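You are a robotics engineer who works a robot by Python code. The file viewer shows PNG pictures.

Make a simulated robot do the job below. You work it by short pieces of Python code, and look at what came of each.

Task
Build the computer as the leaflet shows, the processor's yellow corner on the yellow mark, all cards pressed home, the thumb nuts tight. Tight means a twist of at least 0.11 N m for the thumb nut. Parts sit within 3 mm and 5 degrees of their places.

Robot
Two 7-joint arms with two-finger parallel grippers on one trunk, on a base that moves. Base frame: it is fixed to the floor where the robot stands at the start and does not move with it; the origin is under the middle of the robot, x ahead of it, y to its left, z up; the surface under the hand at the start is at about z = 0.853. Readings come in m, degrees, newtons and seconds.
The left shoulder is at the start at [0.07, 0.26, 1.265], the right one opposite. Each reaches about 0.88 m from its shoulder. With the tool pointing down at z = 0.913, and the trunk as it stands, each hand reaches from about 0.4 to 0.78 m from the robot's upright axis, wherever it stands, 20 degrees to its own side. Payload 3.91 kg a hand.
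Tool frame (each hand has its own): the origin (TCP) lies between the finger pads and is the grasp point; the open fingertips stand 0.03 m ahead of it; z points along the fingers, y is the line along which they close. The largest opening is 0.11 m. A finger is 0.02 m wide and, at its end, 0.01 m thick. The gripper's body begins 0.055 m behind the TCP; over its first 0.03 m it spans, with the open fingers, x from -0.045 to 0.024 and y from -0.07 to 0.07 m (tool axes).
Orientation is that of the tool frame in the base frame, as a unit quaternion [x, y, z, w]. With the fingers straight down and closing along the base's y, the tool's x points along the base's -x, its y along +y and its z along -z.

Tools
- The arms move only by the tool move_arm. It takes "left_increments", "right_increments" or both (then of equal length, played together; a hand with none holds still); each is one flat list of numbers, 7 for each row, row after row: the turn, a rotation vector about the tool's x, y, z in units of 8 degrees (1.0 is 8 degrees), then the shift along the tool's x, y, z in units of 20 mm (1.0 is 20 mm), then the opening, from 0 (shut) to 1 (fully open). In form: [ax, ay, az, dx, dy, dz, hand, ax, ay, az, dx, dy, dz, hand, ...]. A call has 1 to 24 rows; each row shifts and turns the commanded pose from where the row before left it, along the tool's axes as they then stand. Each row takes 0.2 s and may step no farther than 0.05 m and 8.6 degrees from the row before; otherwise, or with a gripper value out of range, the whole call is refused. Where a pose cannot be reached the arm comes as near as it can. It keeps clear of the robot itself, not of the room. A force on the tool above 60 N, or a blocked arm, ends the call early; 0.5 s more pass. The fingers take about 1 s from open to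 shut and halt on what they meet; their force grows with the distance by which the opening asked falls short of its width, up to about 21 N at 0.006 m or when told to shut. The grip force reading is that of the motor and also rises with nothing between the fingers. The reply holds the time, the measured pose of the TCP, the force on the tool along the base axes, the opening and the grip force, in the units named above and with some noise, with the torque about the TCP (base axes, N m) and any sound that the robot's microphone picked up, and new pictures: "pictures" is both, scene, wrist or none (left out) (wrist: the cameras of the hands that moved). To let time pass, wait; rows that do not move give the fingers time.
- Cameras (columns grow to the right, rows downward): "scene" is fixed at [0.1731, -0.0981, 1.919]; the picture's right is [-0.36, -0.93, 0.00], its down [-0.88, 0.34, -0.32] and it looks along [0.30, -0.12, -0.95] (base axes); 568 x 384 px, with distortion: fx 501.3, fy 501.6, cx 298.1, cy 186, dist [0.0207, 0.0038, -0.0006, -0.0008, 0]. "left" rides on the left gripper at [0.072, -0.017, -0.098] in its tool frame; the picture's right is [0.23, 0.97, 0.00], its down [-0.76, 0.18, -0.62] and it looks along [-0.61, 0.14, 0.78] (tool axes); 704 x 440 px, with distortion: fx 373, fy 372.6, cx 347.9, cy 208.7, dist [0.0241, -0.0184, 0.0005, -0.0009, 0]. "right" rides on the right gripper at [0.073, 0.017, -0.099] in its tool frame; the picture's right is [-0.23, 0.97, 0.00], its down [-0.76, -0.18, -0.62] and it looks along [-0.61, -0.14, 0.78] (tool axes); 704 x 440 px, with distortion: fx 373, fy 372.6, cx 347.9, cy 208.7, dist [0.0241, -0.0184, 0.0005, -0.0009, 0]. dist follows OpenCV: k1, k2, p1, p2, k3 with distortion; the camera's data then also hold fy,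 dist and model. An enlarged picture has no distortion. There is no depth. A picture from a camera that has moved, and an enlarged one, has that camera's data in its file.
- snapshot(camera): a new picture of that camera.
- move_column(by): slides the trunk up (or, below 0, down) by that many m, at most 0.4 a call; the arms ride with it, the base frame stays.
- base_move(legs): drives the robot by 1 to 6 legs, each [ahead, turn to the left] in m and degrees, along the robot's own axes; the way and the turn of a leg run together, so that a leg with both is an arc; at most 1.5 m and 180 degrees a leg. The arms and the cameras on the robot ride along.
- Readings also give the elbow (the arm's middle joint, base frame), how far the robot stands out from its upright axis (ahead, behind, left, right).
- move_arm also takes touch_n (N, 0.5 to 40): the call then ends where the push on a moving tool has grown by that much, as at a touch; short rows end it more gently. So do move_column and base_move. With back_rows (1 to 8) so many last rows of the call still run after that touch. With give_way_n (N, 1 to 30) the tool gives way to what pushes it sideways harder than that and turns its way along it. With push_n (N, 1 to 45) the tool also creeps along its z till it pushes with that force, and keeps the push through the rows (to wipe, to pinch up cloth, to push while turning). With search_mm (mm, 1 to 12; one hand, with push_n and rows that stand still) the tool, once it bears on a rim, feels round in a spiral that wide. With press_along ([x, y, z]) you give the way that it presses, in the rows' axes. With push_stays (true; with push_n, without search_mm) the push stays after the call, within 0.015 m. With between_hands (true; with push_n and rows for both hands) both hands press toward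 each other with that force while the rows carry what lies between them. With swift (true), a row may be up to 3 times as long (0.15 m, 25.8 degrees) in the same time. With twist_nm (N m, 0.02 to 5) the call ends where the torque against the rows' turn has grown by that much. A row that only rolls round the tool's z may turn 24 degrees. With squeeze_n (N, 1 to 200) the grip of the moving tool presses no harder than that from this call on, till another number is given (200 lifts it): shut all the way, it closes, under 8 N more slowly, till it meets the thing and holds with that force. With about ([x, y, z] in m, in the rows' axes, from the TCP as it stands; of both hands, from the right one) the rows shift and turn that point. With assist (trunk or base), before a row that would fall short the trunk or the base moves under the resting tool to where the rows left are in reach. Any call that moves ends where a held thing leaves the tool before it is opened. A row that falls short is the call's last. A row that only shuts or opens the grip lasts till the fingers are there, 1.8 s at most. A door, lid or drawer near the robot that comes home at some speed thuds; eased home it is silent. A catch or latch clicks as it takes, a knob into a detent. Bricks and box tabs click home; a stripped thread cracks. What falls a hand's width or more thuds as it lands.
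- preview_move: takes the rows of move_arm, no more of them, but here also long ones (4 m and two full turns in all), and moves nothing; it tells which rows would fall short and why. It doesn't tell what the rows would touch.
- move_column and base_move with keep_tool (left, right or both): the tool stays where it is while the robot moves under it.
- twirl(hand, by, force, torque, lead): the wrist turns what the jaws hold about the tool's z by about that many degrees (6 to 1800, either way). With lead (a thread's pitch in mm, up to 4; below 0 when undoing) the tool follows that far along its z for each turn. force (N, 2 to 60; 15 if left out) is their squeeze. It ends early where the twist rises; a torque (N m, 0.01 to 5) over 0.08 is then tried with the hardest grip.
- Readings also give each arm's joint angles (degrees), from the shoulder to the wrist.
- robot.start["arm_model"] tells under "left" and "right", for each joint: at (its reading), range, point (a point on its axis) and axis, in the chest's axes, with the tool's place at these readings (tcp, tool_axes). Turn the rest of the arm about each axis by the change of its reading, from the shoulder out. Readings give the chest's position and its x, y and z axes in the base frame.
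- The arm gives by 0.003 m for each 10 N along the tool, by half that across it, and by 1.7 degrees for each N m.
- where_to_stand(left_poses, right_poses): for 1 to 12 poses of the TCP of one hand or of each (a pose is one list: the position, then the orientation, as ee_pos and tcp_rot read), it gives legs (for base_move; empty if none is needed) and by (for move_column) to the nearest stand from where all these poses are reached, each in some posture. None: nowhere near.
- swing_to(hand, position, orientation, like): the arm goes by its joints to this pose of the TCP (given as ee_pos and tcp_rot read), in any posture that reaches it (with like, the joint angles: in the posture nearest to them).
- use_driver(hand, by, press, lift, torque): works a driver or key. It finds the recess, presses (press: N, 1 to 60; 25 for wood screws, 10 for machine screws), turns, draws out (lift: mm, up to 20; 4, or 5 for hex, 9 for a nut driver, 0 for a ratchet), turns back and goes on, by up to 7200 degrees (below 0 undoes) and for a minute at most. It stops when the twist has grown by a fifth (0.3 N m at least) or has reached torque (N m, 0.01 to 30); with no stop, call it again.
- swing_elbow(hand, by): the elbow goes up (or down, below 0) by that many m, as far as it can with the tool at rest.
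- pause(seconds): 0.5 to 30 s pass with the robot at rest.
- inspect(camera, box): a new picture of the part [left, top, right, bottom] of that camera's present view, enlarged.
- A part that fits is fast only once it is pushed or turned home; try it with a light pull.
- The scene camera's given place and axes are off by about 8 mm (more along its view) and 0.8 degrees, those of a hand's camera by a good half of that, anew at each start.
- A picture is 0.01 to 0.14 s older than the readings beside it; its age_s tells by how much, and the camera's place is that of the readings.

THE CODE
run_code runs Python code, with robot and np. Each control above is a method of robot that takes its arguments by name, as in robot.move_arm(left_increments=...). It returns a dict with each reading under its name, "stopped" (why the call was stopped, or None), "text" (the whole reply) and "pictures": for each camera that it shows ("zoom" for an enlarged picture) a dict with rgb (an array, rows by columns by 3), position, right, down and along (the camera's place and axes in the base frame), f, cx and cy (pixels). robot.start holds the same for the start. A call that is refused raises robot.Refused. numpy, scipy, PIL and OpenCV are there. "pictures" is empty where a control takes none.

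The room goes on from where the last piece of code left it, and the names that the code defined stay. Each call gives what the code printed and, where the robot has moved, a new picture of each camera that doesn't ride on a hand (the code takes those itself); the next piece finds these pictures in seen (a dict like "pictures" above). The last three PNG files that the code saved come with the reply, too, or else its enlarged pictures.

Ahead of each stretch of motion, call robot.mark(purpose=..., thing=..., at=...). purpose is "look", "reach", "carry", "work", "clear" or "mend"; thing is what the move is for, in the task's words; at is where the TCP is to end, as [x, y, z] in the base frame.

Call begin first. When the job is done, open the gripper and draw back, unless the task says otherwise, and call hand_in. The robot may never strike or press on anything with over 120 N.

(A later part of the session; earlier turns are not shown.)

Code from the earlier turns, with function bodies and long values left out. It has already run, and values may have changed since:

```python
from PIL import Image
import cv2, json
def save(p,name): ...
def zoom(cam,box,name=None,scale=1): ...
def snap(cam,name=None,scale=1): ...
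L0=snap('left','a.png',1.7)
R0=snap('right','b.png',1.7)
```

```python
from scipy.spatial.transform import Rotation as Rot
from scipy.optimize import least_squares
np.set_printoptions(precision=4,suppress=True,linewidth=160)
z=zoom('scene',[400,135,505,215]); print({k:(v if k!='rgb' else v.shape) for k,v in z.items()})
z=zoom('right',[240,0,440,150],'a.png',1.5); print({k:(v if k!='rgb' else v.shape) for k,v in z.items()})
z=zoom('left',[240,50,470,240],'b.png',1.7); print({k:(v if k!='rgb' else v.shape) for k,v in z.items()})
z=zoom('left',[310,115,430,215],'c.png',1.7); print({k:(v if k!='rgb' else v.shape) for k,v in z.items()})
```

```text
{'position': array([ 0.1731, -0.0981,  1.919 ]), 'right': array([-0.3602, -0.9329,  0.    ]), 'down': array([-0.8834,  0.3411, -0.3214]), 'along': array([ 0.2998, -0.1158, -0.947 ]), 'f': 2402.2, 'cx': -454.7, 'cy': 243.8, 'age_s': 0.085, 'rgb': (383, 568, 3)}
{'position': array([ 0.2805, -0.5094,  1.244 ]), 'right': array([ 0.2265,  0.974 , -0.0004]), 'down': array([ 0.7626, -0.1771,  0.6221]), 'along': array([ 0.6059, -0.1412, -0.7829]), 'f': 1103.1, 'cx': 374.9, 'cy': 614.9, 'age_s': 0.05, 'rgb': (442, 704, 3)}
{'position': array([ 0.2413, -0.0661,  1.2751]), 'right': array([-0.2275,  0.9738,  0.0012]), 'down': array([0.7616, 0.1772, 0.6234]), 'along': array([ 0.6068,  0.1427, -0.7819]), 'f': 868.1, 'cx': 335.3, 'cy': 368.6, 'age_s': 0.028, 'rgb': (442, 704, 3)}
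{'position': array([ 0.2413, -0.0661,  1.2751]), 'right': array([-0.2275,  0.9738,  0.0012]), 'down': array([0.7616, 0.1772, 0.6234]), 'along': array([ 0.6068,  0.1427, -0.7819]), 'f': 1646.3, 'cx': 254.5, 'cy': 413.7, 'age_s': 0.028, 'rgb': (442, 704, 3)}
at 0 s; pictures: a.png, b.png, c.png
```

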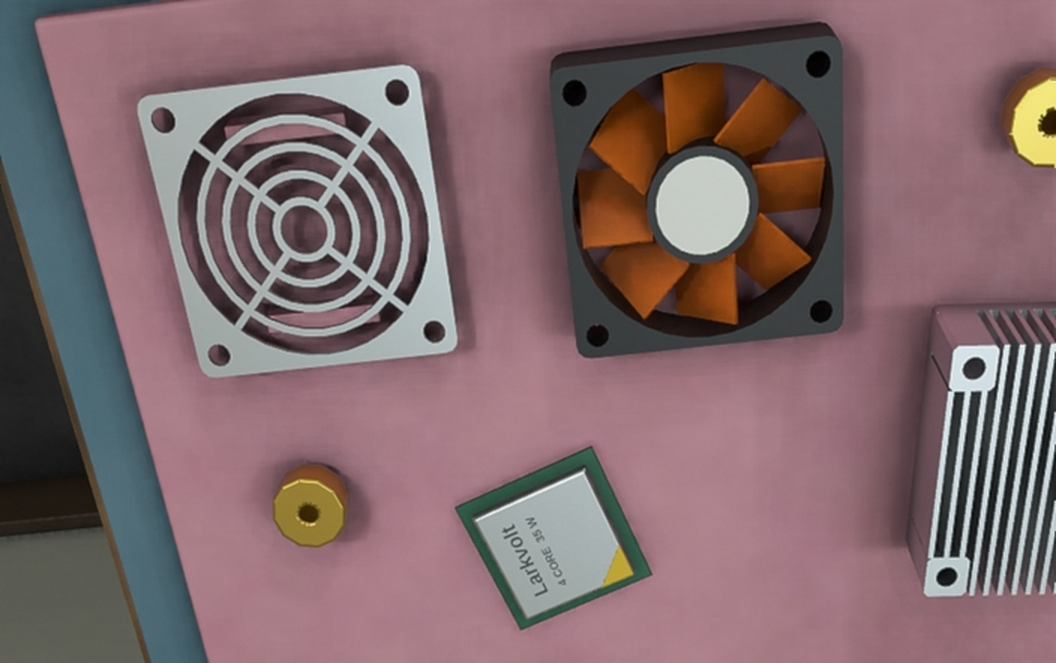

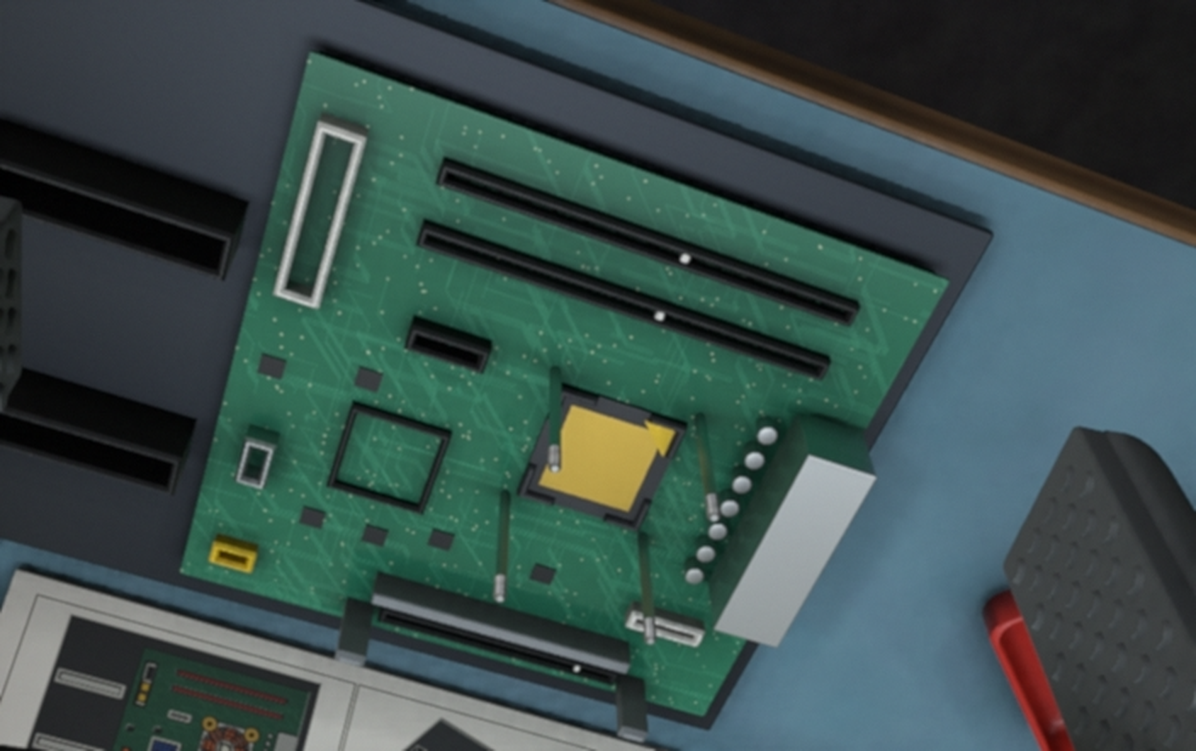

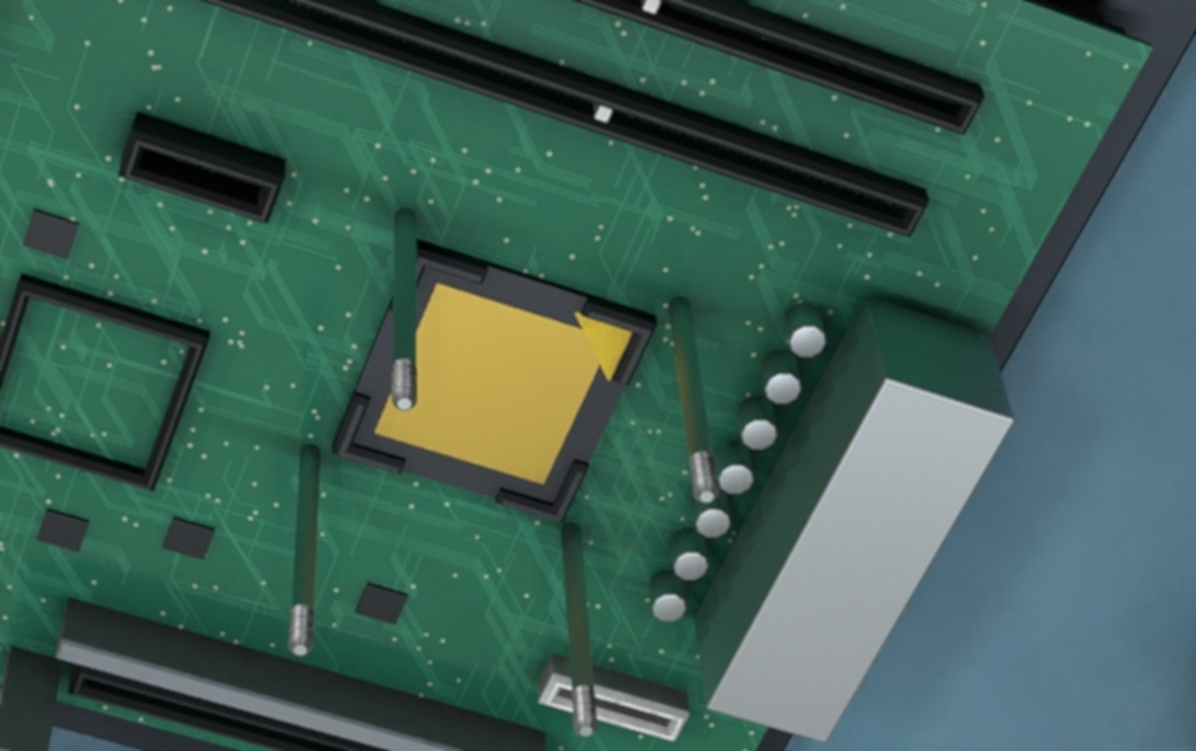

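```python
import pickle, os
def camR(p):
    R=np.stack([p['right'],p['down'],p['along']],1)
    U,_,Vt=np.linalg.svd(R); return U@Vt
def Kd(p):
    K=np.array([[p['f'],0,p['cx']],[0,p.get('fy',p['f']),p['cy']],[0,0,1.]])
    return K,np.array(p.get('dist',np.zeros(5)),float)
def proj(p,X):
    X=np.asarray(X,float); sh=X.shape[:-1]
    Xc=(X.reshape(-1,3)-p['position'])@camR(p)
    K,d=Kd(p)
    x=Xc[:,0]/Xc[:,2]; y=Xc[:,1]/Xc[:,2]
    r2=x*x+y*y; rad=1+d[0]*r2+d[1]*r2*r2+d[4]*r2**3
    xd=x*rad+2*d[2]*x*y+d[3]*(r2+2*x*x); yd=y*rad+d[2]*(r2+2*y*y)+2*d[3]*x*y
    return np.stack([K[0,0]*xd+K[0,2],K[1,1]*yd+K[1,2]],1).reshape(*sh,2)
def ray(p,uv):
    K,d=Kd(p); uv=np.asarray(uv,float); sh=uv.shape[:-1]
    n=cv2.undistortPoints(uv.reshape(-1,1,2),K,d).reshape(-1,2)
    v=np.c_[n,np.ones(len(n))]@camR(p).T
    return (v/np.linalg.norm(v,axis=1,keepdims=True)).reshape(*sh,3)
def hit(p,uv,z):
    v=ray(p,uv); t=(z-p['position'][2])/v[...,2]
    return p['position']+v*t[...,None]
def tri(obs):
    A=np.zeros((3,3)); b=np.zeros(3); L=[]
    for p,uv in obs:
        v=ray(p,uv); M=np.eye(3)-np.outer(v,v); A+=M; b+=M@p['position']; L.append((M,p['position']))
    X=np.linalg.solve(A,b)
    return X,[round(1000*np.linalg.norm(M@(X-o)),2) for M,o in L]
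def tiles(cam,box,zf=6):
    W,H=(568,384) if cam=='scene' else (704,440)
    w=int(np.ceil(W/zf)); h=int(np.ceil(H/zf))
    xs=np.linspace(box[0],box[2]-w,max(1,int(np.ceil((box[2]-box[0]-w)/(w*0.88)))+1)); ys=np.linspace(box[1],box[3]-h,max(1,int(np.ceil((box[3]-box[1]-h)/(h*0.88)))+1))
    return [zoom(cam,[x,y,x+w,y+h]) for y in ys for x in xs]
def rect(ps,z,c,half,res,yaw=0,grid=0.01,name=None):
    # top view: up = +x of the yawed frame, left = +y
    if isinstance(ps,dict): ps=[ps]
    nh=int(2*half[0]/res); nw=int(2*half[1]/res)
    a=half[0]-(np.arange(nh))*res; b=half[1]-(np.arange(nw))*res
    A,B=np.meshgrid(a,b,indexing='ij'); cs,sn=np.cos(np.radians(yaw)),np.sin(np.radians(yaw))
    X=np.stack([c[0]+cs*A-sn*B,c[1]+sn*A+cs*B,np.full_like(A,z)],-1)
    out=np.zeros((nh,nw,3),np.uint8); best=np.full((nh,nw),0.)
    for p in ps:
        uv=proj(p,X).astype(np.float32); H,W=p['rgb'].shape[:2]
        m=np.minimum(np.minimum(uv[...,0],W-1-uv[...,0]),np.minimum(uv[...,1],H-1-uv[...,1]))
        im=cv2.remap(p['rgb'],uv[...,0],uv[...,1],cv2.INTER_CUBIC)
        k=m>best; out[k]=im[k]; best[k]=m[k]
    raw=out.copy()
    if grid:
        for g in np.arange(-int(half[0]/grid),int(half[0]/grid)+1)*grid:
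            r=int(round((half[0]-g)/res)); cv2.line(out,(0,r),(12,r),(255,255,0),1); cv2.putText(out,f'{g*1000:.0f}',(14,r+4),0,0.4,(255,255,0),1)
        for g in np.arange(-int(half[1]/grid),int(half[1]/grid)+1)*grid:
            r=int(round((half[1]-g)/res)); cv2.line(out,(r,0),(r,12),(255,255,0),1); cv2.putText(out,f'{g*1000:.0f}',(r-10,24),0,0.4,(255,255,0),1)
    if name: Image.fromarray(out).save(name)
    return raw
S0=robot.start['pictures']['scene']
print(hit(S0,np.array([[283,101],[448,61],[500,194],[323,240],[285,160],[308,252],[151,191]],float),0.855))
ST0=tiles('scene',[140,40,520,270],5)
print(len(ST0))
_=rect(ST0,0.856,[0.50,-0.30],[0.25,0.40],0.0005,grid=0.05,name='a.png')
```

```text
[[ 0.7217 -0.2715  0.855 ]
 [ 0.6784 -0.6855  0.855 ]
 [ 0.3306 -0.6402  0.855 ]
 [ 0.3756 -0.234   0.855 ]
 [ 0.5791 -0.2229  0.855 ]
 [ 0.3629 -0.1942  0.855 ]
 [ 0.617   0.0818  0.855 ]]
16
at 0 s; pictures: a.png
```

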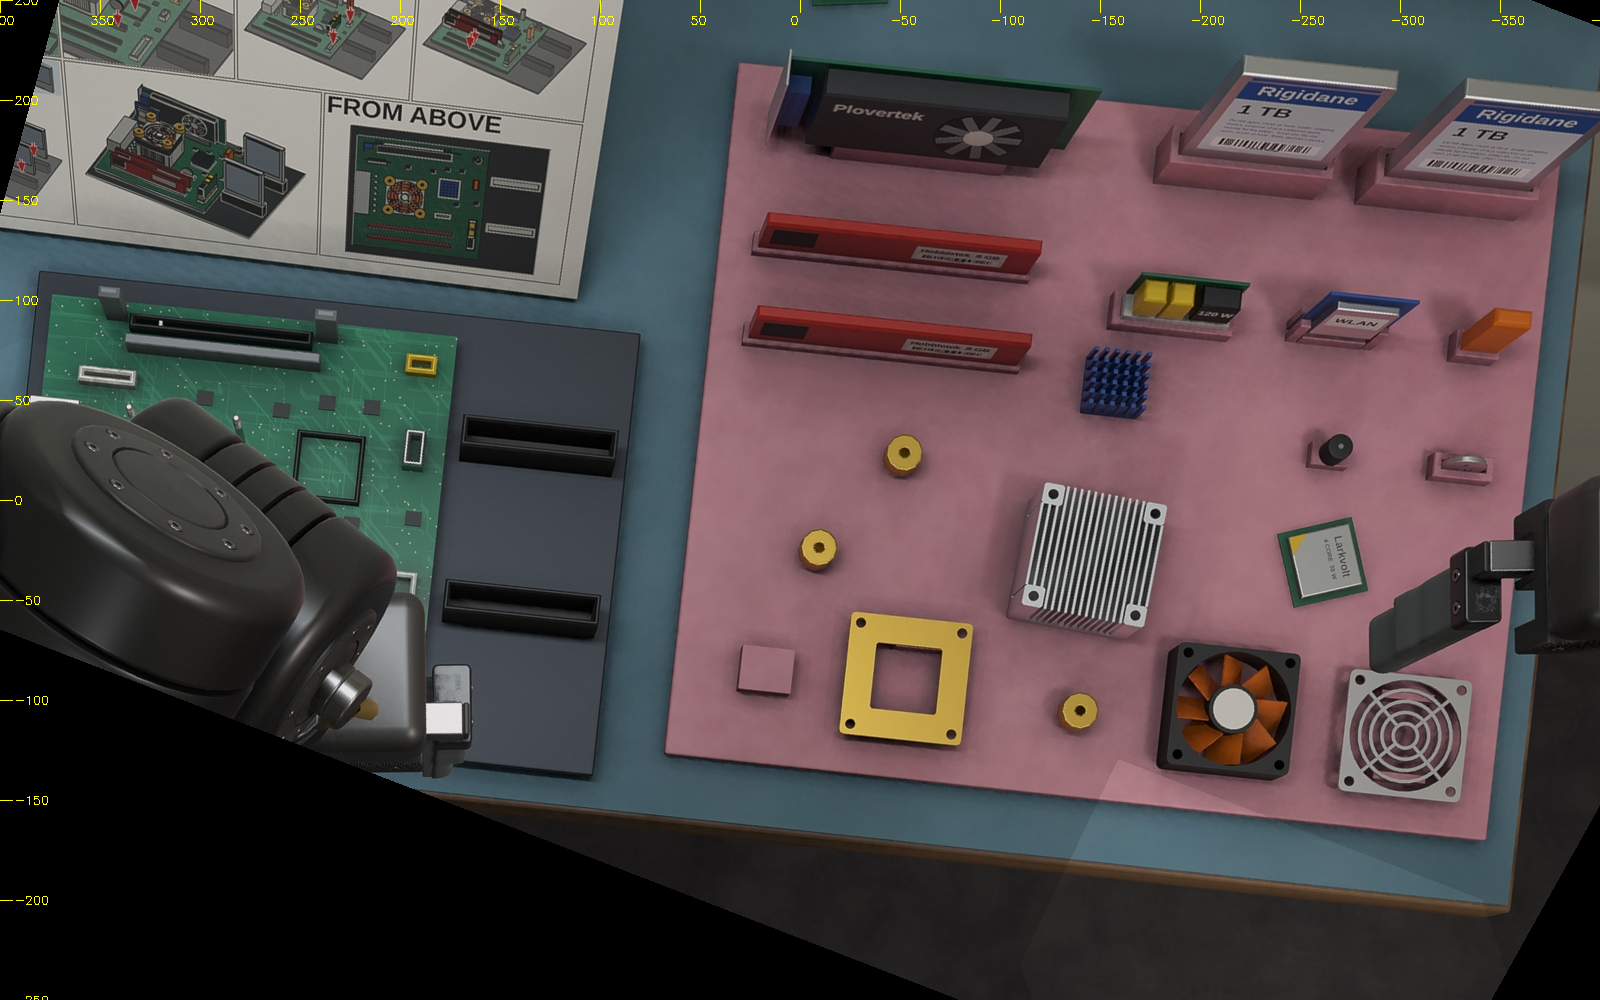

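```python
for i in range(4):
    r=robot.snapshot(camera='right'); p=r['pictures']['right']
    print(list(r.keys()) if i==0 else '', r['text'][:200].replace('\n',' | '), p['position'], p['along'], r.get('right_ee_pos'), r.get('time_s'))
RT0=tiles('right',[220,0,704,300],4)
LT0=tiles('left',[0,0,470,245],4)
print(len(RT0),len(LT0))
_=rect(RT0,0.856,[0.50,-0.44],[0.2,0.26],0.0004,grid=0.05,name='a.png')
_=rect(LT0,0.865,[0.50,-0.07],[0.16,0.2],0.0003,grid=0.05,name='b.png')
```

```text
['stopped', 'text', 'taken', 'pictures'] taken [ 0.2805 -0.5094  1.244 ] [ 0.6059 -0.1412 -0.7829] None None
 taken [ 0.2805 -0.5094  1.244 ] [ 0.6059 -0.1412 -0.7829] None None
 taken [ 0.2805 -0.5094  1.244 ] [ 0.6059 -0.1412 -0.7829] None None
 taken [ 0.2805 -0.5094  1.244 ] [ 0.6059 -0.1412 -0.7829] None None
9 9
at 0 s; pictures: a.png, b.png
```

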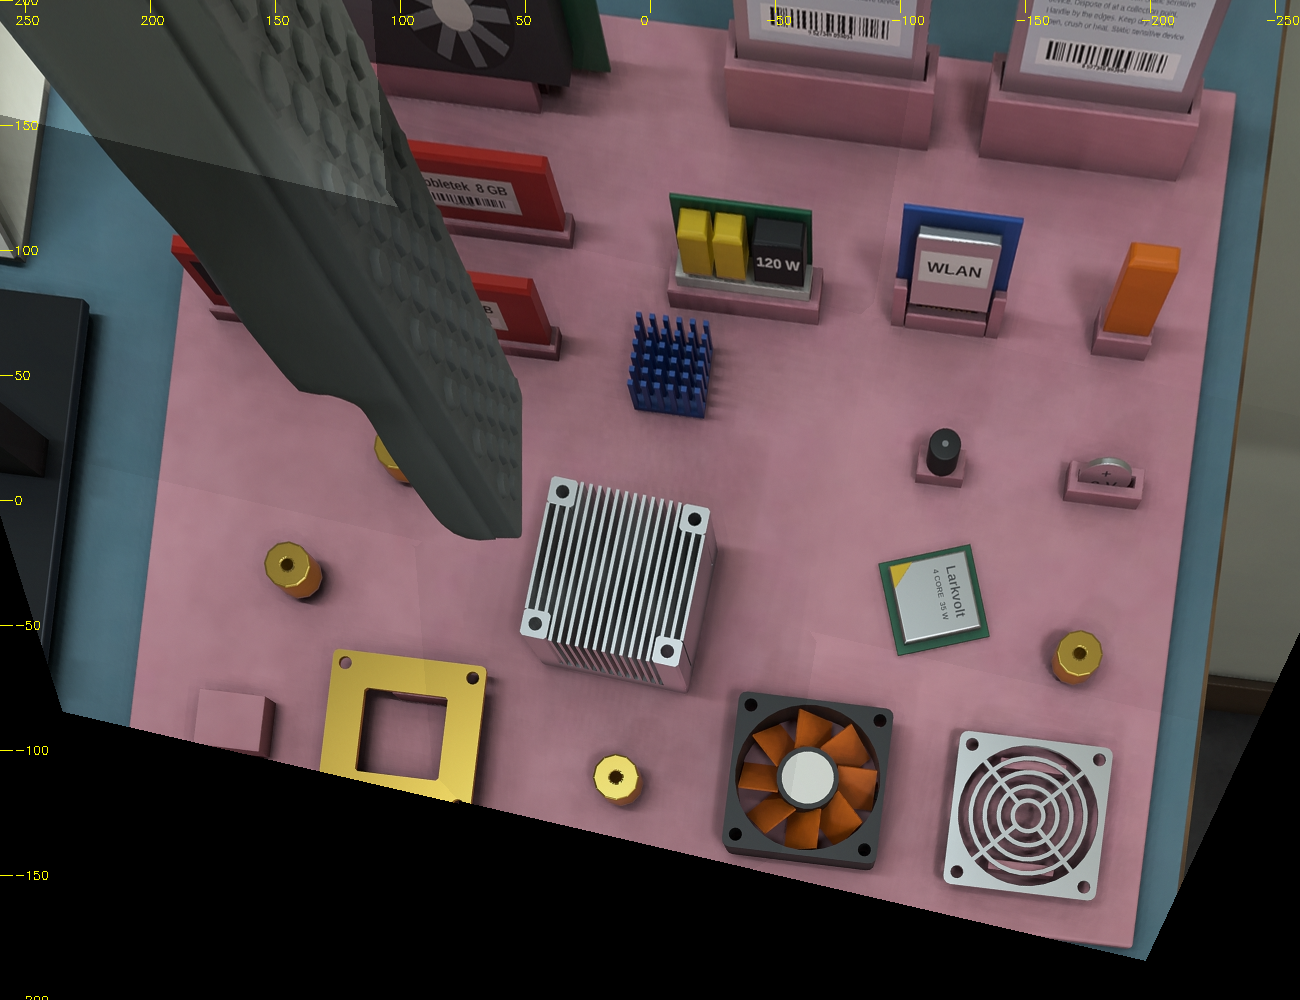

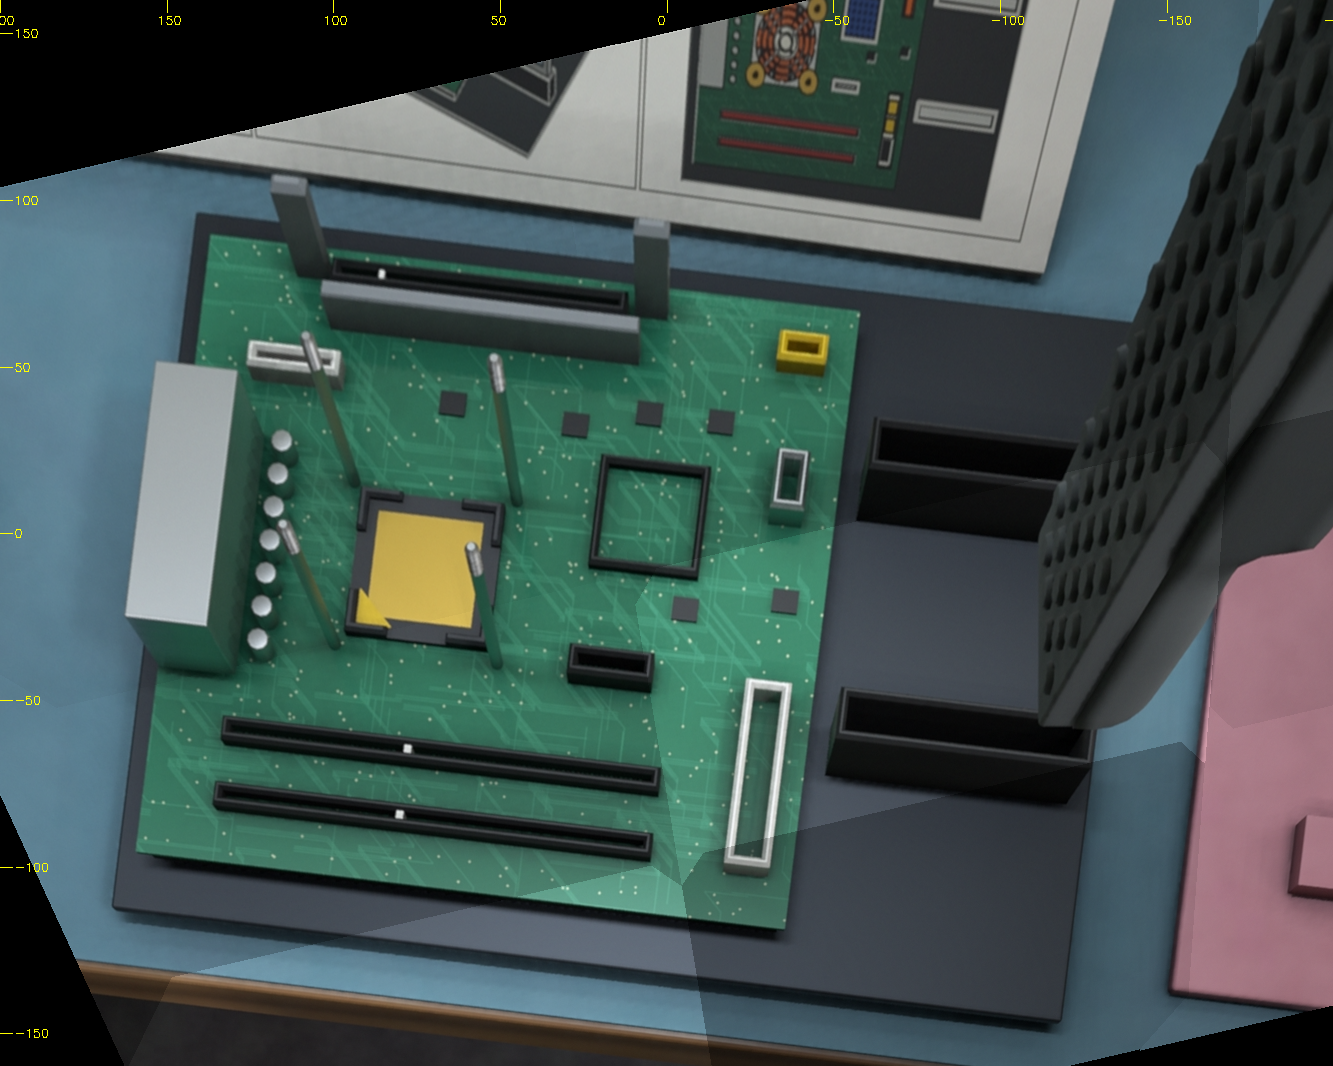

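```python
def pose_of(r,h):
    T=np.eye(4); T[:3,3]=r[h+'_ee_pos']; T[:3,:3]=Rot.from_quat(r[h+'_tcp_rot']).as_matrix(); return T
def xf(T,X): return np.asarray(X,float)@T[:3,:3].T+T[:3,3]
def draw(p,lines,name,scale=2,pts=None,col=(255,0,0)):
    im=cv2.resize(p['rgb'],None,fx=scale,fy=scale,interpolation=cv2.INTER_CUBIC)
    for L in lines:
        uv=(proj(p,np.array(L))+0.5)*scale-0.5
        cv2.polylines(im,[np.round(uv*16).astype(np.int32)],False,col,1,cv2.LINE_AA,4)
    if pts is not None:
        for q in (proj(p,np.array(pts))+0.5)*scale-0.5:
            cv2.drawMarker(im,tuple(int(round(v)) for v in q),(0,255,255),cv2.MARKER_CROSS,12,1)
    Image.fromarray(im).save(name)
TR0=pose_of(robot.start,'right'); TL0=pose_of(robot.start,'left')
def finger_lines(T,w):
    out=[]
    for s in (1,-1):
        y=s*w/2
        out.append(xf(T,[[0.01,y,-0.03],[0.01,y,0.03],[-0.01,y,0.03],[-0.01,y,-0.03]]))
        out.append(xf(T,[[0.01,y,0.03],[0.01,y+s*0.01,0.03]]))
    return out
RF0a=zoom('right',[130,160,260,300]); RF0b=zoom('right',[470,95,620,235])
draw(RF0a,finger_lines(TR0,0.11),'a.png'); draw(RF0b,finger_lines(TR0,0.11),'b.png')
```

```text
at 0 s; pictures: a.png, b.png
```

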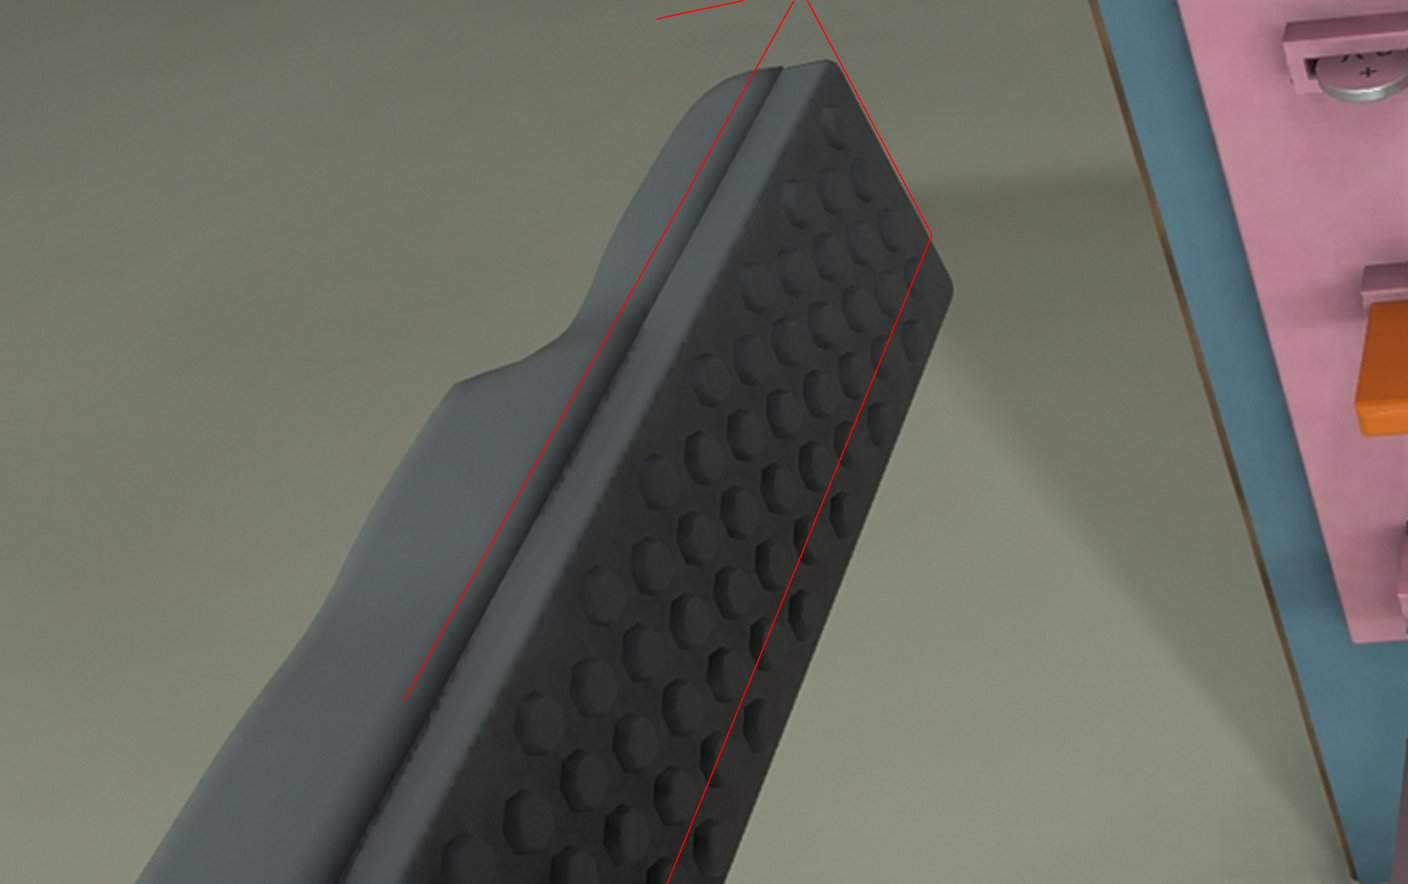

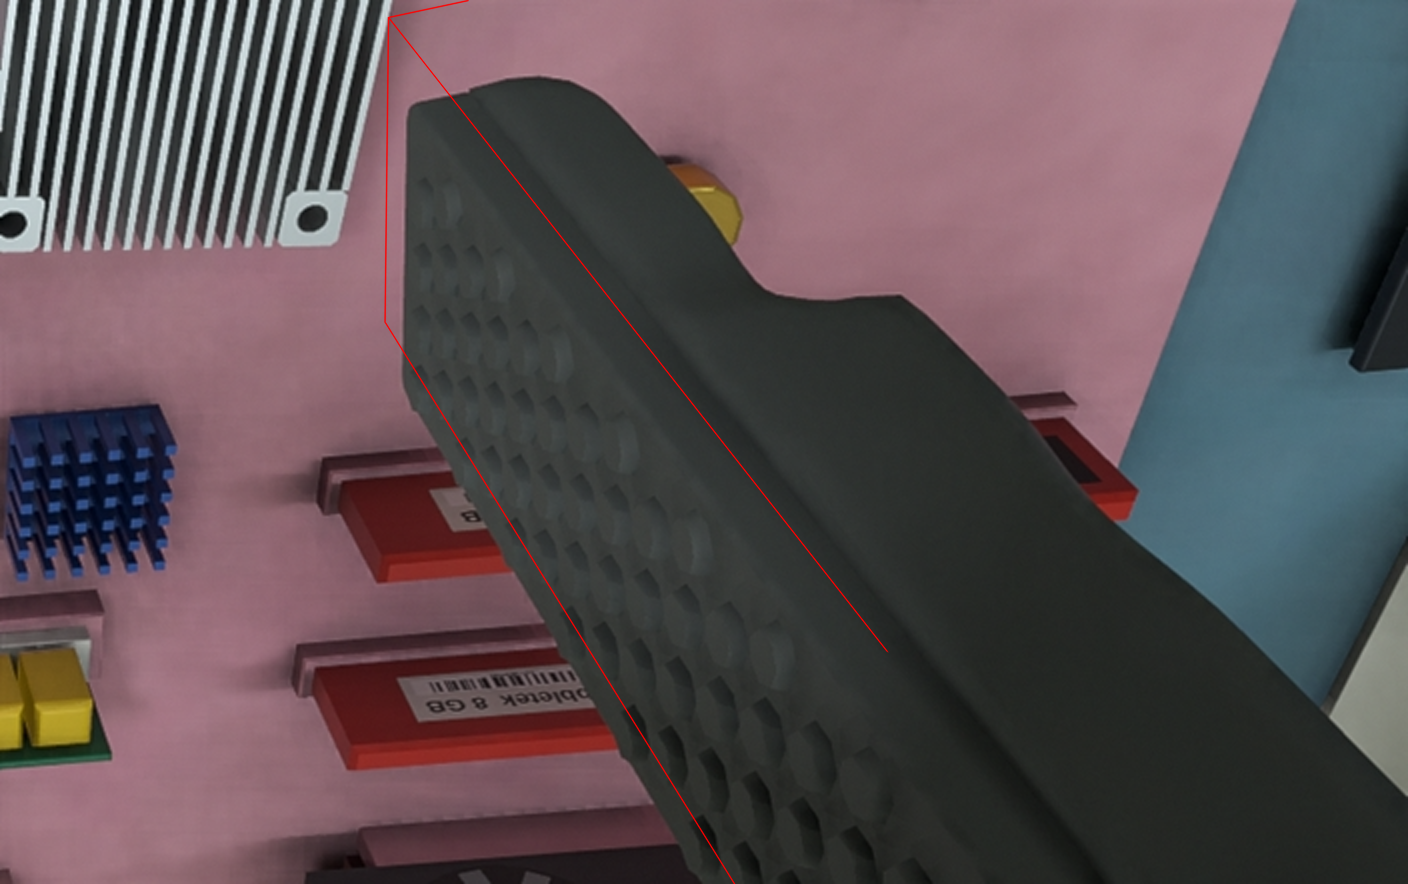

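```python
AM=robot.start['arm_model']; CH=np.array([0,0,1.265])
def fk(h,q,ch=None,allp=False):
    m=AM[h]; R=np.eye(3); t=np.zeros(3); pts=[]
    for i in range(7):
        a=np.array(m['axis'][i]); a=a/np.linalg.norm(a); c=np.array(m['point'][i])
        pts.append(R@c+t)
        Ri=Rot.from_rotvec(a*np.radians(q[i]-m['at'][i])).as_matrix()
        t=t+R@(c-Ri@c); R=R@Ri
    T=np.eye(4); T[:3,:3]=R@np.array(m['tool_axes']).T; T[:3,3]=R@np.array(m['tcp'])+t+(CH if ch is None else ch)
    return (T,np.array(pts)+(CH if ch is None else ch)) if allp else T
def ik(h,T,q0,ch=None,w=0.002):
    rg=np.array(AM[h]['range']); q0=np.clip(np.array(q0,float),rg[:,0]+1,rg[:,1]-1)
    def f(q):
        F=fk(h,q,ch); return np.r_[(F[:3,3]-T[:3,3])*1000,np.degrees(Rot.from_matrix(F[:3,:3]@T[:3,:3].T).as_rotvec())*3,(q-q0)*w]
    s=least_squares(f,q0,bounds=(rg[:,0],rg[:,1])); return s.x,np.linalg.norm(s.fun[:6])
R_DOWN=np.array([[-1,0,0],[0,1,0],[0,0,-1.]])
def P(pos,yaw,tilt=0):
    T=np.eye(4); T[:3,:3]=Rot.from_euler('z',yaw,degrees=True).as_matrix()@Rot.from_euler('y',-tilt,degrees=True).as_matrix()@R_DOWN; T[:3,3]=pos; return T
def yaw_of(T): return np.degrees(np.arctan2(-T[1,0],-T[0,0]))
def interp(A,B,s):
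    T=np.eye(4); T[:3,3]=A[:3,3]*(1-s)+B[:3,3]*s
    T[:3,:3]=A[:3,:3]@Rot.from_rotvec(Rot.from_matrix(A[:3,:3].T@B[:3,:3]).as_rotvec()*s).as_matrix(); return T
def follow(h,q,Ts,n=6,ch=None):
    A=fk(h,q,ch)
    for B in Ts:
        for s in np.linspace(0,1,n+1)[1:]: q,e=ik(h,interp(A,B,s),q,ch)
        print(B[:3,3],round(yaw_of(B)),np.round(q),round(e,2),fk(h,q,ch,True)[1][3]); A=B
    return q
qR=np.array(robot.start['right_joint angles']); qL=np.array(robot.start['left_joint angles'])
_=follow('right',qR,[P([0.46,-0.555,0.89],12),P([0.49,0.0,0.90],84),P([0.49,0.0,0.90],-6),P([0.41,-0.35,0.89],-6),P([0.41,-0.35,0.89],84),P([0.66,-0.6,0.95],84),P([0.66,-0.6,0.95],-6),P([0.58,-0.02,0.92],84),P([0.58,-0.02,0.92],174)])
print()
for pos,yaw,tilt in [([0.40,0.24,1.03],-60,15),([0.38,0.22,1.04],-50,15),([0.42,0.26,1.02],-75,25),([0.36,0.2,1.05],-45,10)]:
    T=P(pos,yaw,tilt); q=follow('left',qL,[T],10)
    C=xf(T,[0.072,-0.017,-0.098]); print('   cam',C)
```

```text
[ 0.46  -0.555  0.89 ] 12 [-66. 128.  15.  91. -34.  14. 114.] 0.0 [ 0.2993 -0.5542  1.3345]
[0.49 0.   0.9 ] 84 [-66. 147.  43. 125. -21.  -4.  88.] 197.93 [ 0.3795 -0.448   1.3784]
[0.49 0.   0.9 ] -6 [-66. 147.  42. 124. -19.  -4. 172.] 198.58 [ 0.3795 -0.4484  1.3779]
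[ 0.41 -0.35  0.89] -6 [-66. 147.  16. 121. -26.  -8. 165.] 5.31 [ 0.3761 -0.4589  1.3688]
[ 0.41 -0.35  0.89] 84 [-66. 147.  16. 121. -26.  -8.  75.] 5.3 [ 0.3761 -0.4589  1.3688]
[ 0.66 -0.6   0.95] 84 [-66. 147.  -3.  66.  -8.  32.  58.] 62.0 [ 0.371  -0.4681  1.3653]
[ 0.66 -0.6   0.95] -6 [-66. 147.  -3.  66.  -8.  32. 148.] 61.94 [ 0.371  -0.4681  1.3653]
[ 0.58 -0.02  0.92] 84 [-66. 147.  45. 116. -22.  -0.  84.] 195.12 [ 0.3796 -0.4475  1.379 ]
[ 0.58 -0.02  0.92] 174 [-66. 147.  45. 116. -22.  -0.  -6.] 195.16 [ 0.3796 -0.4475  1.379 ]

[0.4  0.24 1.03] -60 [ 111.    5. -128.  144.  -77.  -24. -172.] 116.21 [0.4296 0.2713 1.3858]
   cam [0.3378 0.3137 1.106 ]
[0.38 0.22 1.04] -50 [ 113.   12. -116.  144.  -77.  -11. -172.] 91.33 [0.4224 0.3119 1.3962]
   cam [0.306  0.2818 1.116 ]
[0.42 0.26 1.02] -75 [ 101.    4. -147.  144.  -84.  -68. -172.] 143.46 [0.4463 0.2722 1.3129]
   cam [0.376  0.3586 1.0784]
[0.36 0.2  1.05] -45 [ 112.   14. -108.  144.  -77.   -0. -172.] 71.28 [0.4198 0.3233 1.3983]
   cam [0.2858 0.2502 1.134 ]
at 0 s; pictures: none, as the robot has not moved
```

```python
import time
rng=np.random.default_rng(0)
def sols(h,T,n=40,ch=None):
    rg=np.array(AM[h]['range']); out=[]
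    for i in range(n):
        q,e=ik(h,T,rng.uniform(rg[:,0],rg[:,1]),ch,w=0.0005)
        if e<0.5: out.append(q)
    return out
def margin(h,q):
    rg=np.array(AM[h]['range']); return np.min(np.minimum(q-rg[:,0],rg[:,1]-q))
t0=time.time()
for T in [P([0.46,-0.555,0.89],12),P([0.49,0.0,0.90],84),P([0.49,0.0,0.90],-6)]:
    print(T[:3,3],yaw_of(T))
    for q in sorted(sols('right',T,24),key=lambda q:fk('right',q,None,True)[1][3][2]): print('  ',np.round(q),round(margin('right',q)),fk('right',q,None,True)[1][3])
print(time.time()-t0)
```

```text
[ 0.46  -0.555  0.89 ] 12.0
   [ 78.   5.  95.  81.  84. -11. 171.] 0 [ 0.4351 -0.3253  1.1858]
   [ 60.  66. -66.  81. -84. -11.  90.] 0 [ 0.2322 -0.5936  1.1859]
   [ 60.  66. -67.  81. -84. -11.  90.] 0 [ 0.2324 -0.5938  1.1869]
   [ 86.   7. 108.  85.  72.  -2. 166.] 6 [ 0.4405 -0.334   1.2313]
   [ 108.   60. -147.   89.  -48.   10.  106.] 0 [ 0.2745 -0.5772  1.3031]
   [-65. 131.   8.  91. -28.  15. 117.] 1 [ 0.3108 -0.5422  1.345 ]
   [108.  22. 147.  91.  26.  16. 144.] 0 [ 0.4039 -0.4197  1.3479]
   [108.  22. 147.  91.  26.  16. 144.] 0 [ 0.4039 -0.4197  1.3479]
[0.49 0.   0.9 ] 84.0
   [ 80.  -0. -94.  81. -84.  -9.  87.] 0 [ 0.4414 -0.226   1.1955]
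   [ 80.  -0. -94.  81. -84.  -9.  87.] 0 [ 0.4414 -0.226   1.1955]
   [ 80.  -0. -94.  81. -84.  -9.  87.] 0 [ 0.4414 -0.226   1.1955]
   [ 80.  -0. -94.  81. -84.  -9.  87.] 0 [ 0.4414 -0.226   1.1955]
   [ 82.  -1. -98.  82. -81.  -7.  88.] 3 [ 0.4433 -0.225   1.207 ]
   [  83.   -1. -101.   82.  -79.   -5.   89.] 5 [ 0.4444 -0.2237  1.2157]
   [  99.   -8. -129.   88.  -50.   10.  102.] 15 [ 0.4397 -0.1855  1.3064]
   [ 107.  -15. -145.   91.  -30.   16.  112.] 2 [ 0.4211 -0.1427  1.3483]
[0.49 0.   0.9 ] -6.000000000000001
   [  95.   -5. -120.   87.  -60.    6. -172.] 0 [ 0.4446 -0.2017  1.2805]
   [ 108.  -17. -147.   91.  -27.   17. -156.] 0 [ 0.4176 -0.1357  1.3529]
29.424497604370117
at 0 s; pictures: none, as the robot has not moved
```

```python
def camT(p):
    T=np.eye(4); T[:3,:3]=camR(p); T[:3,3]=p['position']; return T
NOM={'left':np.linalg.inv(TL0)@camT(L0),'right':np.linalg.inv(TR0)@camT(R0)}
print(NOM)
def look_pose(C,tgt,roll,h='left',uv=(350,105)):
    d=np.array(tgt)-C; d/=np.linalg.norm(d)
    vc=np.array([(uv[0]-347.9)/373,(uv[1]-208.7)/373,1]); vc/=np.linalg.norm(vc)
    vt=NOM[h][:3,:3]@vc
    # tool y about level, turned by roll about the line of sight
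    yb=np.cross([0,0,1],d); yb/=np.linalg.norm(yb)
    R,_=Rot.align_vectors([d,yb],[vt,[0,1,0]],weights=[1000,1])
    R=(Rot.from_rotvec(d*np.radians(roll))*R).as_matrix()
    T=np.eye(4); T[:3,:3]=R; T[:3,3]=C-R@NOM[h][:3,3]; return T
tgt=[0.49,-0.04,0.88]
for C in [(0.26,0.18,1.13),(0.30,0.24,1.13),(0.36,0.28,1.13),(0.44,0.30,1.14),(0.24,0.15,1.06),(0.3,0.22,1.06)]:
    for roll in (-60,-30,0,30,60):
        T=look_pose(np.array(C),tgt,roll); q,e=ik('left',T,qL)
        if e<1: print(C,roll,T[:3,3],T[:3,2],np.round(q),round(margin('left',q)),fk('left',q,None,True)[1][3])
```

```text
{'left': array([[ 0.2275, -0.7603, -0.6084,  0.0712],
       [ 0.9738,  0.1772,  0.1427, -0.0167],
       [-0.0007, -0.6249,  0.7807, -0.0972],
       [ 0.    ,  0.    ,  0.    ,  1.    ]]), 'right': array([[-0.2265, -0.7626, -0.6059,  0.0726],
       [ 0.974 , -0.1771, -0.1412,  0.0158],
       [ 0.0004, -0.6221,  0.7829, -0.0995],
       [ 0.    ,  0.    ,  0.    ,  1.    ]])}
at 0 s; pictures: none, as the robot has not moved
```

```python
rg=np.array(AM['left']['range']); best=[]
t0=time.time()
tg=np.array(tgt)
def cost(q,Cw):
    T=fk('left',q); C=T@NOM['left']; v=C[:3,:3].T@(tg-C[:3,3]); 
    u=v[:2]/max(v[2],0.05)
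    m=np.minimum(q-rg[:,0],rg[:,1]-q)
    return np.r_[(u-[0,-0.28])*[10,60],(C[:3,3]-Cw)*40,np.maximum(12-m,0)*0.5,(q-qL)*0.005]
for Cw in [(0.26,0.18,1.13),(0.36,0.28,1.13),(0.3,0.22,1.06)]:
    for i in range(6):
        s=least_squares(cost,qL if i==0 else rng.uniform(rg[:,0],rg[:,1]),args=(np.array(Cw),),max_nfev=60)
        T,pts=fk('left',s.x,None,True); C=T@NOM['left']
        print(Cw,round(s.cost,2),np.round(s.x),'cam',C[:3,3].round(3),'tcp',T[:3,3].round(3),'z',T[:3,2].round(2),'elb',pts[3].round(2))
print(time.time()-t0)
```

```text
(0.26, 0.18, 1.13) 6.39 [  41.   62.  -60.  134.  -30.   -2. -161.] cam [0.337 0.194 1.114] tcp [0.387 0.14  1.016] z [ 0.2  -0.89 -0.4 ] elb [0.21 0.58 1.12]
(0.26, 0.18, 1.13) 139.36 [ 60.  25.  72. 145.  -1. 112.  43.] cam [0.142 0.409 1.345] tcp [0.138 0.344 1.243] z [ 0.01 -0.93 -0.36] elb [0.36 0.45 1.11]
(0.26, 0.18, 1.13) 14.66 [126. -12. 138. 135.  74.  14. 159.] cam [0.321 0.252 1.157] tcp [0.392 0.198 1.075] z [-0.01 -0.6  -0.8 ] elb [0.38 0.2  1.47]
(0.26, 0.18, 1.13) 19.75 [  55.   18.  -97.  136.  -30. -104.  -17.] cam [0.349 0.105 1.042] tcp [0.39  0.022 0.963] z [ 0.81 -0.28 -0.51] elb [0.37 0.35 1.05]
(0.26, 0.18, 1.13) 13.73 [159. 135. 136. 135.  15.  -1. 160.] cam [0.225 0.185 1.026] tcp [0.313 0.135 0.958] z [ 0.73 -0.68  0.01] elb [-0.01  0.51  0.99]
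(0.26, 0.18, 1.13) 6.39 [  41.   62.  -60.  134.  -30.   -2. -161.] cam [0.337 0.194 1.114] tcp [0.387 0.14  1.016] z [ 0.2  -0.89 -0.4 ] elb [0.21 0.58 1.12]
(0.36, 0.28, 1.13) 0.19 [  72.   73. -102.  126.   -6.   22. -160.] cam [0.361 0.28  1.13 ] tcp [0.405 0.211 1.041] z [ 0.16 -0.95 -0.27] elb [0.2  0.61 1.22]
(0.36, 0.28, 1.13) 242.51 [ 170.  143. -126.   98.   85.   20. -172.] cam [0.087 0.654 1.205] tcp [0.029 0.748 1.255] z [-0.61  0.26  0.75] elb [0.04 0.51 0.98]
(0.36, 0.28, 1.13) 0.19 [  72.   73. -102.  126.   -6.   22. -160.] cam [0.361 0.28  1.13 ] tcp [0.405 0.211 1.041] z [ 0.16 -0.95 -0.27] elb [0.2  0.61 1.22]
(0.36, 0.28, 1.13) 0.88 [ 95.  55. -88. 132. -58.  10. 113.] cam [0.363 0.281 1.13 ] tcp [0.416 0.182 1.082] z [ 0.03 -0.57 -0.82] elb [0.31 0.55 1.29]
(0.36, 0.28, 1.13) 0.88 [ 95.  55. -88. 132. -58.  10. 113.] cam [0.363 0.281 1.13 ] tcp [0.416 0.182 1.082] z [ 0.03 -0.57 -0.82] elb [0.31 0.55 1.29]
(0.36, 0.28, 1.13) 45.61 [ -54.  129.   19.  121.  -15. -108. -161.] cam [0.538 0.422 1.139] tcp [0.556 0.528 1.197] z [0.7  0.66 0.26] elb [0.29 0.55 1.38]
(0.3, 0.22, 1.06) 0.53 [  35.   63.  -98.  132.   28.   -1. -160.] cam [0.311 0.226 1.052] tcp [0.361 0.15  0.97 ] z [ 0.53 -0.85 -0.09] elb [0.18 0.58 1.1 ]
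(0.3, 0.22, 1.06) 21.61 [ 70. -17. 137. 110. -73.  76. 139.] cam [0.29  0.354 1.061] tcp [0.234 0.45  1.111] z [-0.73  0.26  0.63] elb [0.41 0.17 1.12]
(0.3, 0.22, 1.06) 8.66 [  27.  -13.   -5.  133.   73.   92. -161.] cam [0.283 0.224 1.152] tcp [0.218 0.294 1.227] z [-0.93  0.19  0.32] elb [0.26 0.17 0.95]
(0.3, 0.22, 1.06) 0.98 [-25. -11. -17. 132.  45.  64.  47.] cam [0.301 0.219 1.06 ] tcp [0.245 0.304 1.125] z [0.08 0.56 0.82] elb [-0.06  0.18  0.92]
(0.3, 0.22, 1.06) 87.98 [  51.   -5.  -64.   11.   73. -105.   -2.] cam [0.545 0.22  0.844] tcp [0.565 0.338 0.819] z [-0.27  0.74 -0.61] elb [0.37 0.2  1.04]
(0.3, 0.22, 1.06) 116.23 [  83.  -26.  144.  134.  -61. -116. -102.] cam [0.342 0.33  0.958] tcp [0.45  0.276 0.945] z [ 0.63 -0.38 -0.68] elb [0.41 0.11 1.2 ]
2.6724278926849365
at 0 s; pictures: none, as the robot has not moved
```

```python
s=least_squares(cost,np.array([72,73,-102,126,-6,22,-160.]),args=(np.array([0.335,0.255,1.11]),))
qLp=s.x; TLp=fk('left',qLp); print(np.round(qLp),TLp)
def quat(T): return Rot.from_matrix(T[:3,:3]).as_quat().tolist()
LOG=[]
robot.mark(purpose='clear',thing='left hand away from the board',at=TLp[:3,3].tolist())
r=robot.swing_to(hand='left',position=TLp[:3,3].tolist(),orientation=quat(TLp),like=qLp.tolist()); LOG.append(r)
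print(r['text'])
L1=snap('left','a.png',1.7); print(L1['position'],xf(pose_of(r,'left'),NOM['left'][:3,3]))
R1=snap('right'); print(R1['position'],R1['along'],R1['right'],r['right_ee_pos'])
```

```text
[  64.   73. -104.  132.    4.    9. -160.] [[-0.4845 -0.8249  0.2913  0.3848]
 [-0.3548 -0.119  -0.9273  0.1881]
 [ 0.7996 -0.5526 -0.235   1.0216]
 [ 0.      0.      0.      1.    ]]
time_s: 3.3
left_ee_pos: [0.3845, 0.1893, 1.0219]
left_tcp_rot: [-0.467, 0.632, -0.585, -0.202]
left_wrist_force: [-0.3, -0.2, -0.7]
left_torque: [0.02, 0.01, 0.02]
left_gripper_width: 0.1097
left_grasp_force: 0.1
left_joint angles: [58.8, 73.0, -97.8, 131.9, 2.2, 9.2, -160.0]
left_elbow: [0.1909, 0.6114, 1.1898]
right_ee_pos: [0.3531, -0.5249, 1.1445]
right_tcp_rot: [0.0, 1.0, 0.0, 0.0]
right_wrist_force: [0.9, 0.1, -0.3]
right_torque: [0.02, 0.01, -0.01]
right_gripper_width: 0.1102
right_grasp_force: 0.1
right_joint angles: [-6.2, 119.7, 6.4, 119.6, -73.7, 25.0, 126.6]
right_elbow: [0.1228, -0.5881, 1.4517]
trunk travel left (down, up): [-0.775, 0.165]
robot x, y, heading: [-0.0045, -0.0003, -0.2]
stands out: [0.453, 0.284, 0.683, 0.67]
chest position: [0.0015, -0.0006, 1.2641]
chest axes: [[1.0, 0.0, -0.0002], [0.0, 1.0, 0.0], [0.0002, 0.0, 1.0]]
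[0.3348 0.2551 1.1112] [0.3357 0.2562 1.1109]
[ 0.2804 -0.5091  1.244 ] [ 0.6057 -0.1411 -0.7831] [ 0.2265  0.974  -0.0004] [0.3531, -0.5249, 1.1445]
at 3 s; pictures: scene, a.png
```

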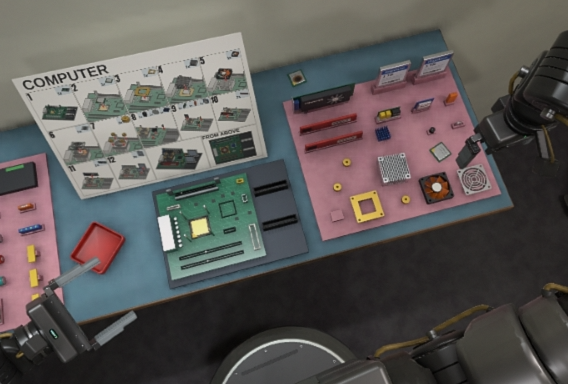

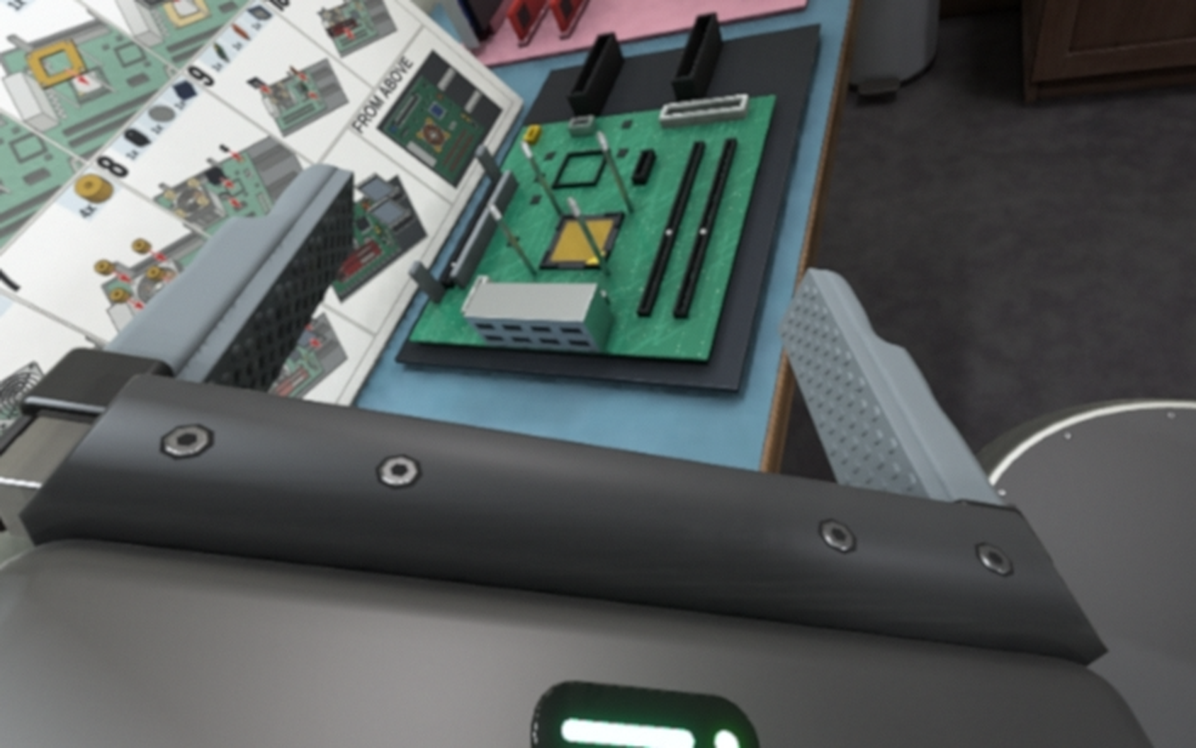

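```python
ST1=tiles('scene',[140,140,330,295],6)
LT1=tiles('left',[200,0,490,240],6)
print(len(ST1),len(LT1))
_=rect(ST1,0.866,[0.49,-0.065],[0.125,0.165],0.00022,yaw=-6,grid=0.02,name='a.png')
_=rect(LT1,0.866,[0.49,-0.065],[0.125,0.165],0.00022,yaw=-6,grid=0.02,name='b.png')
```

```text
9 12
at 3 s; pictures: a.png, b.png
```

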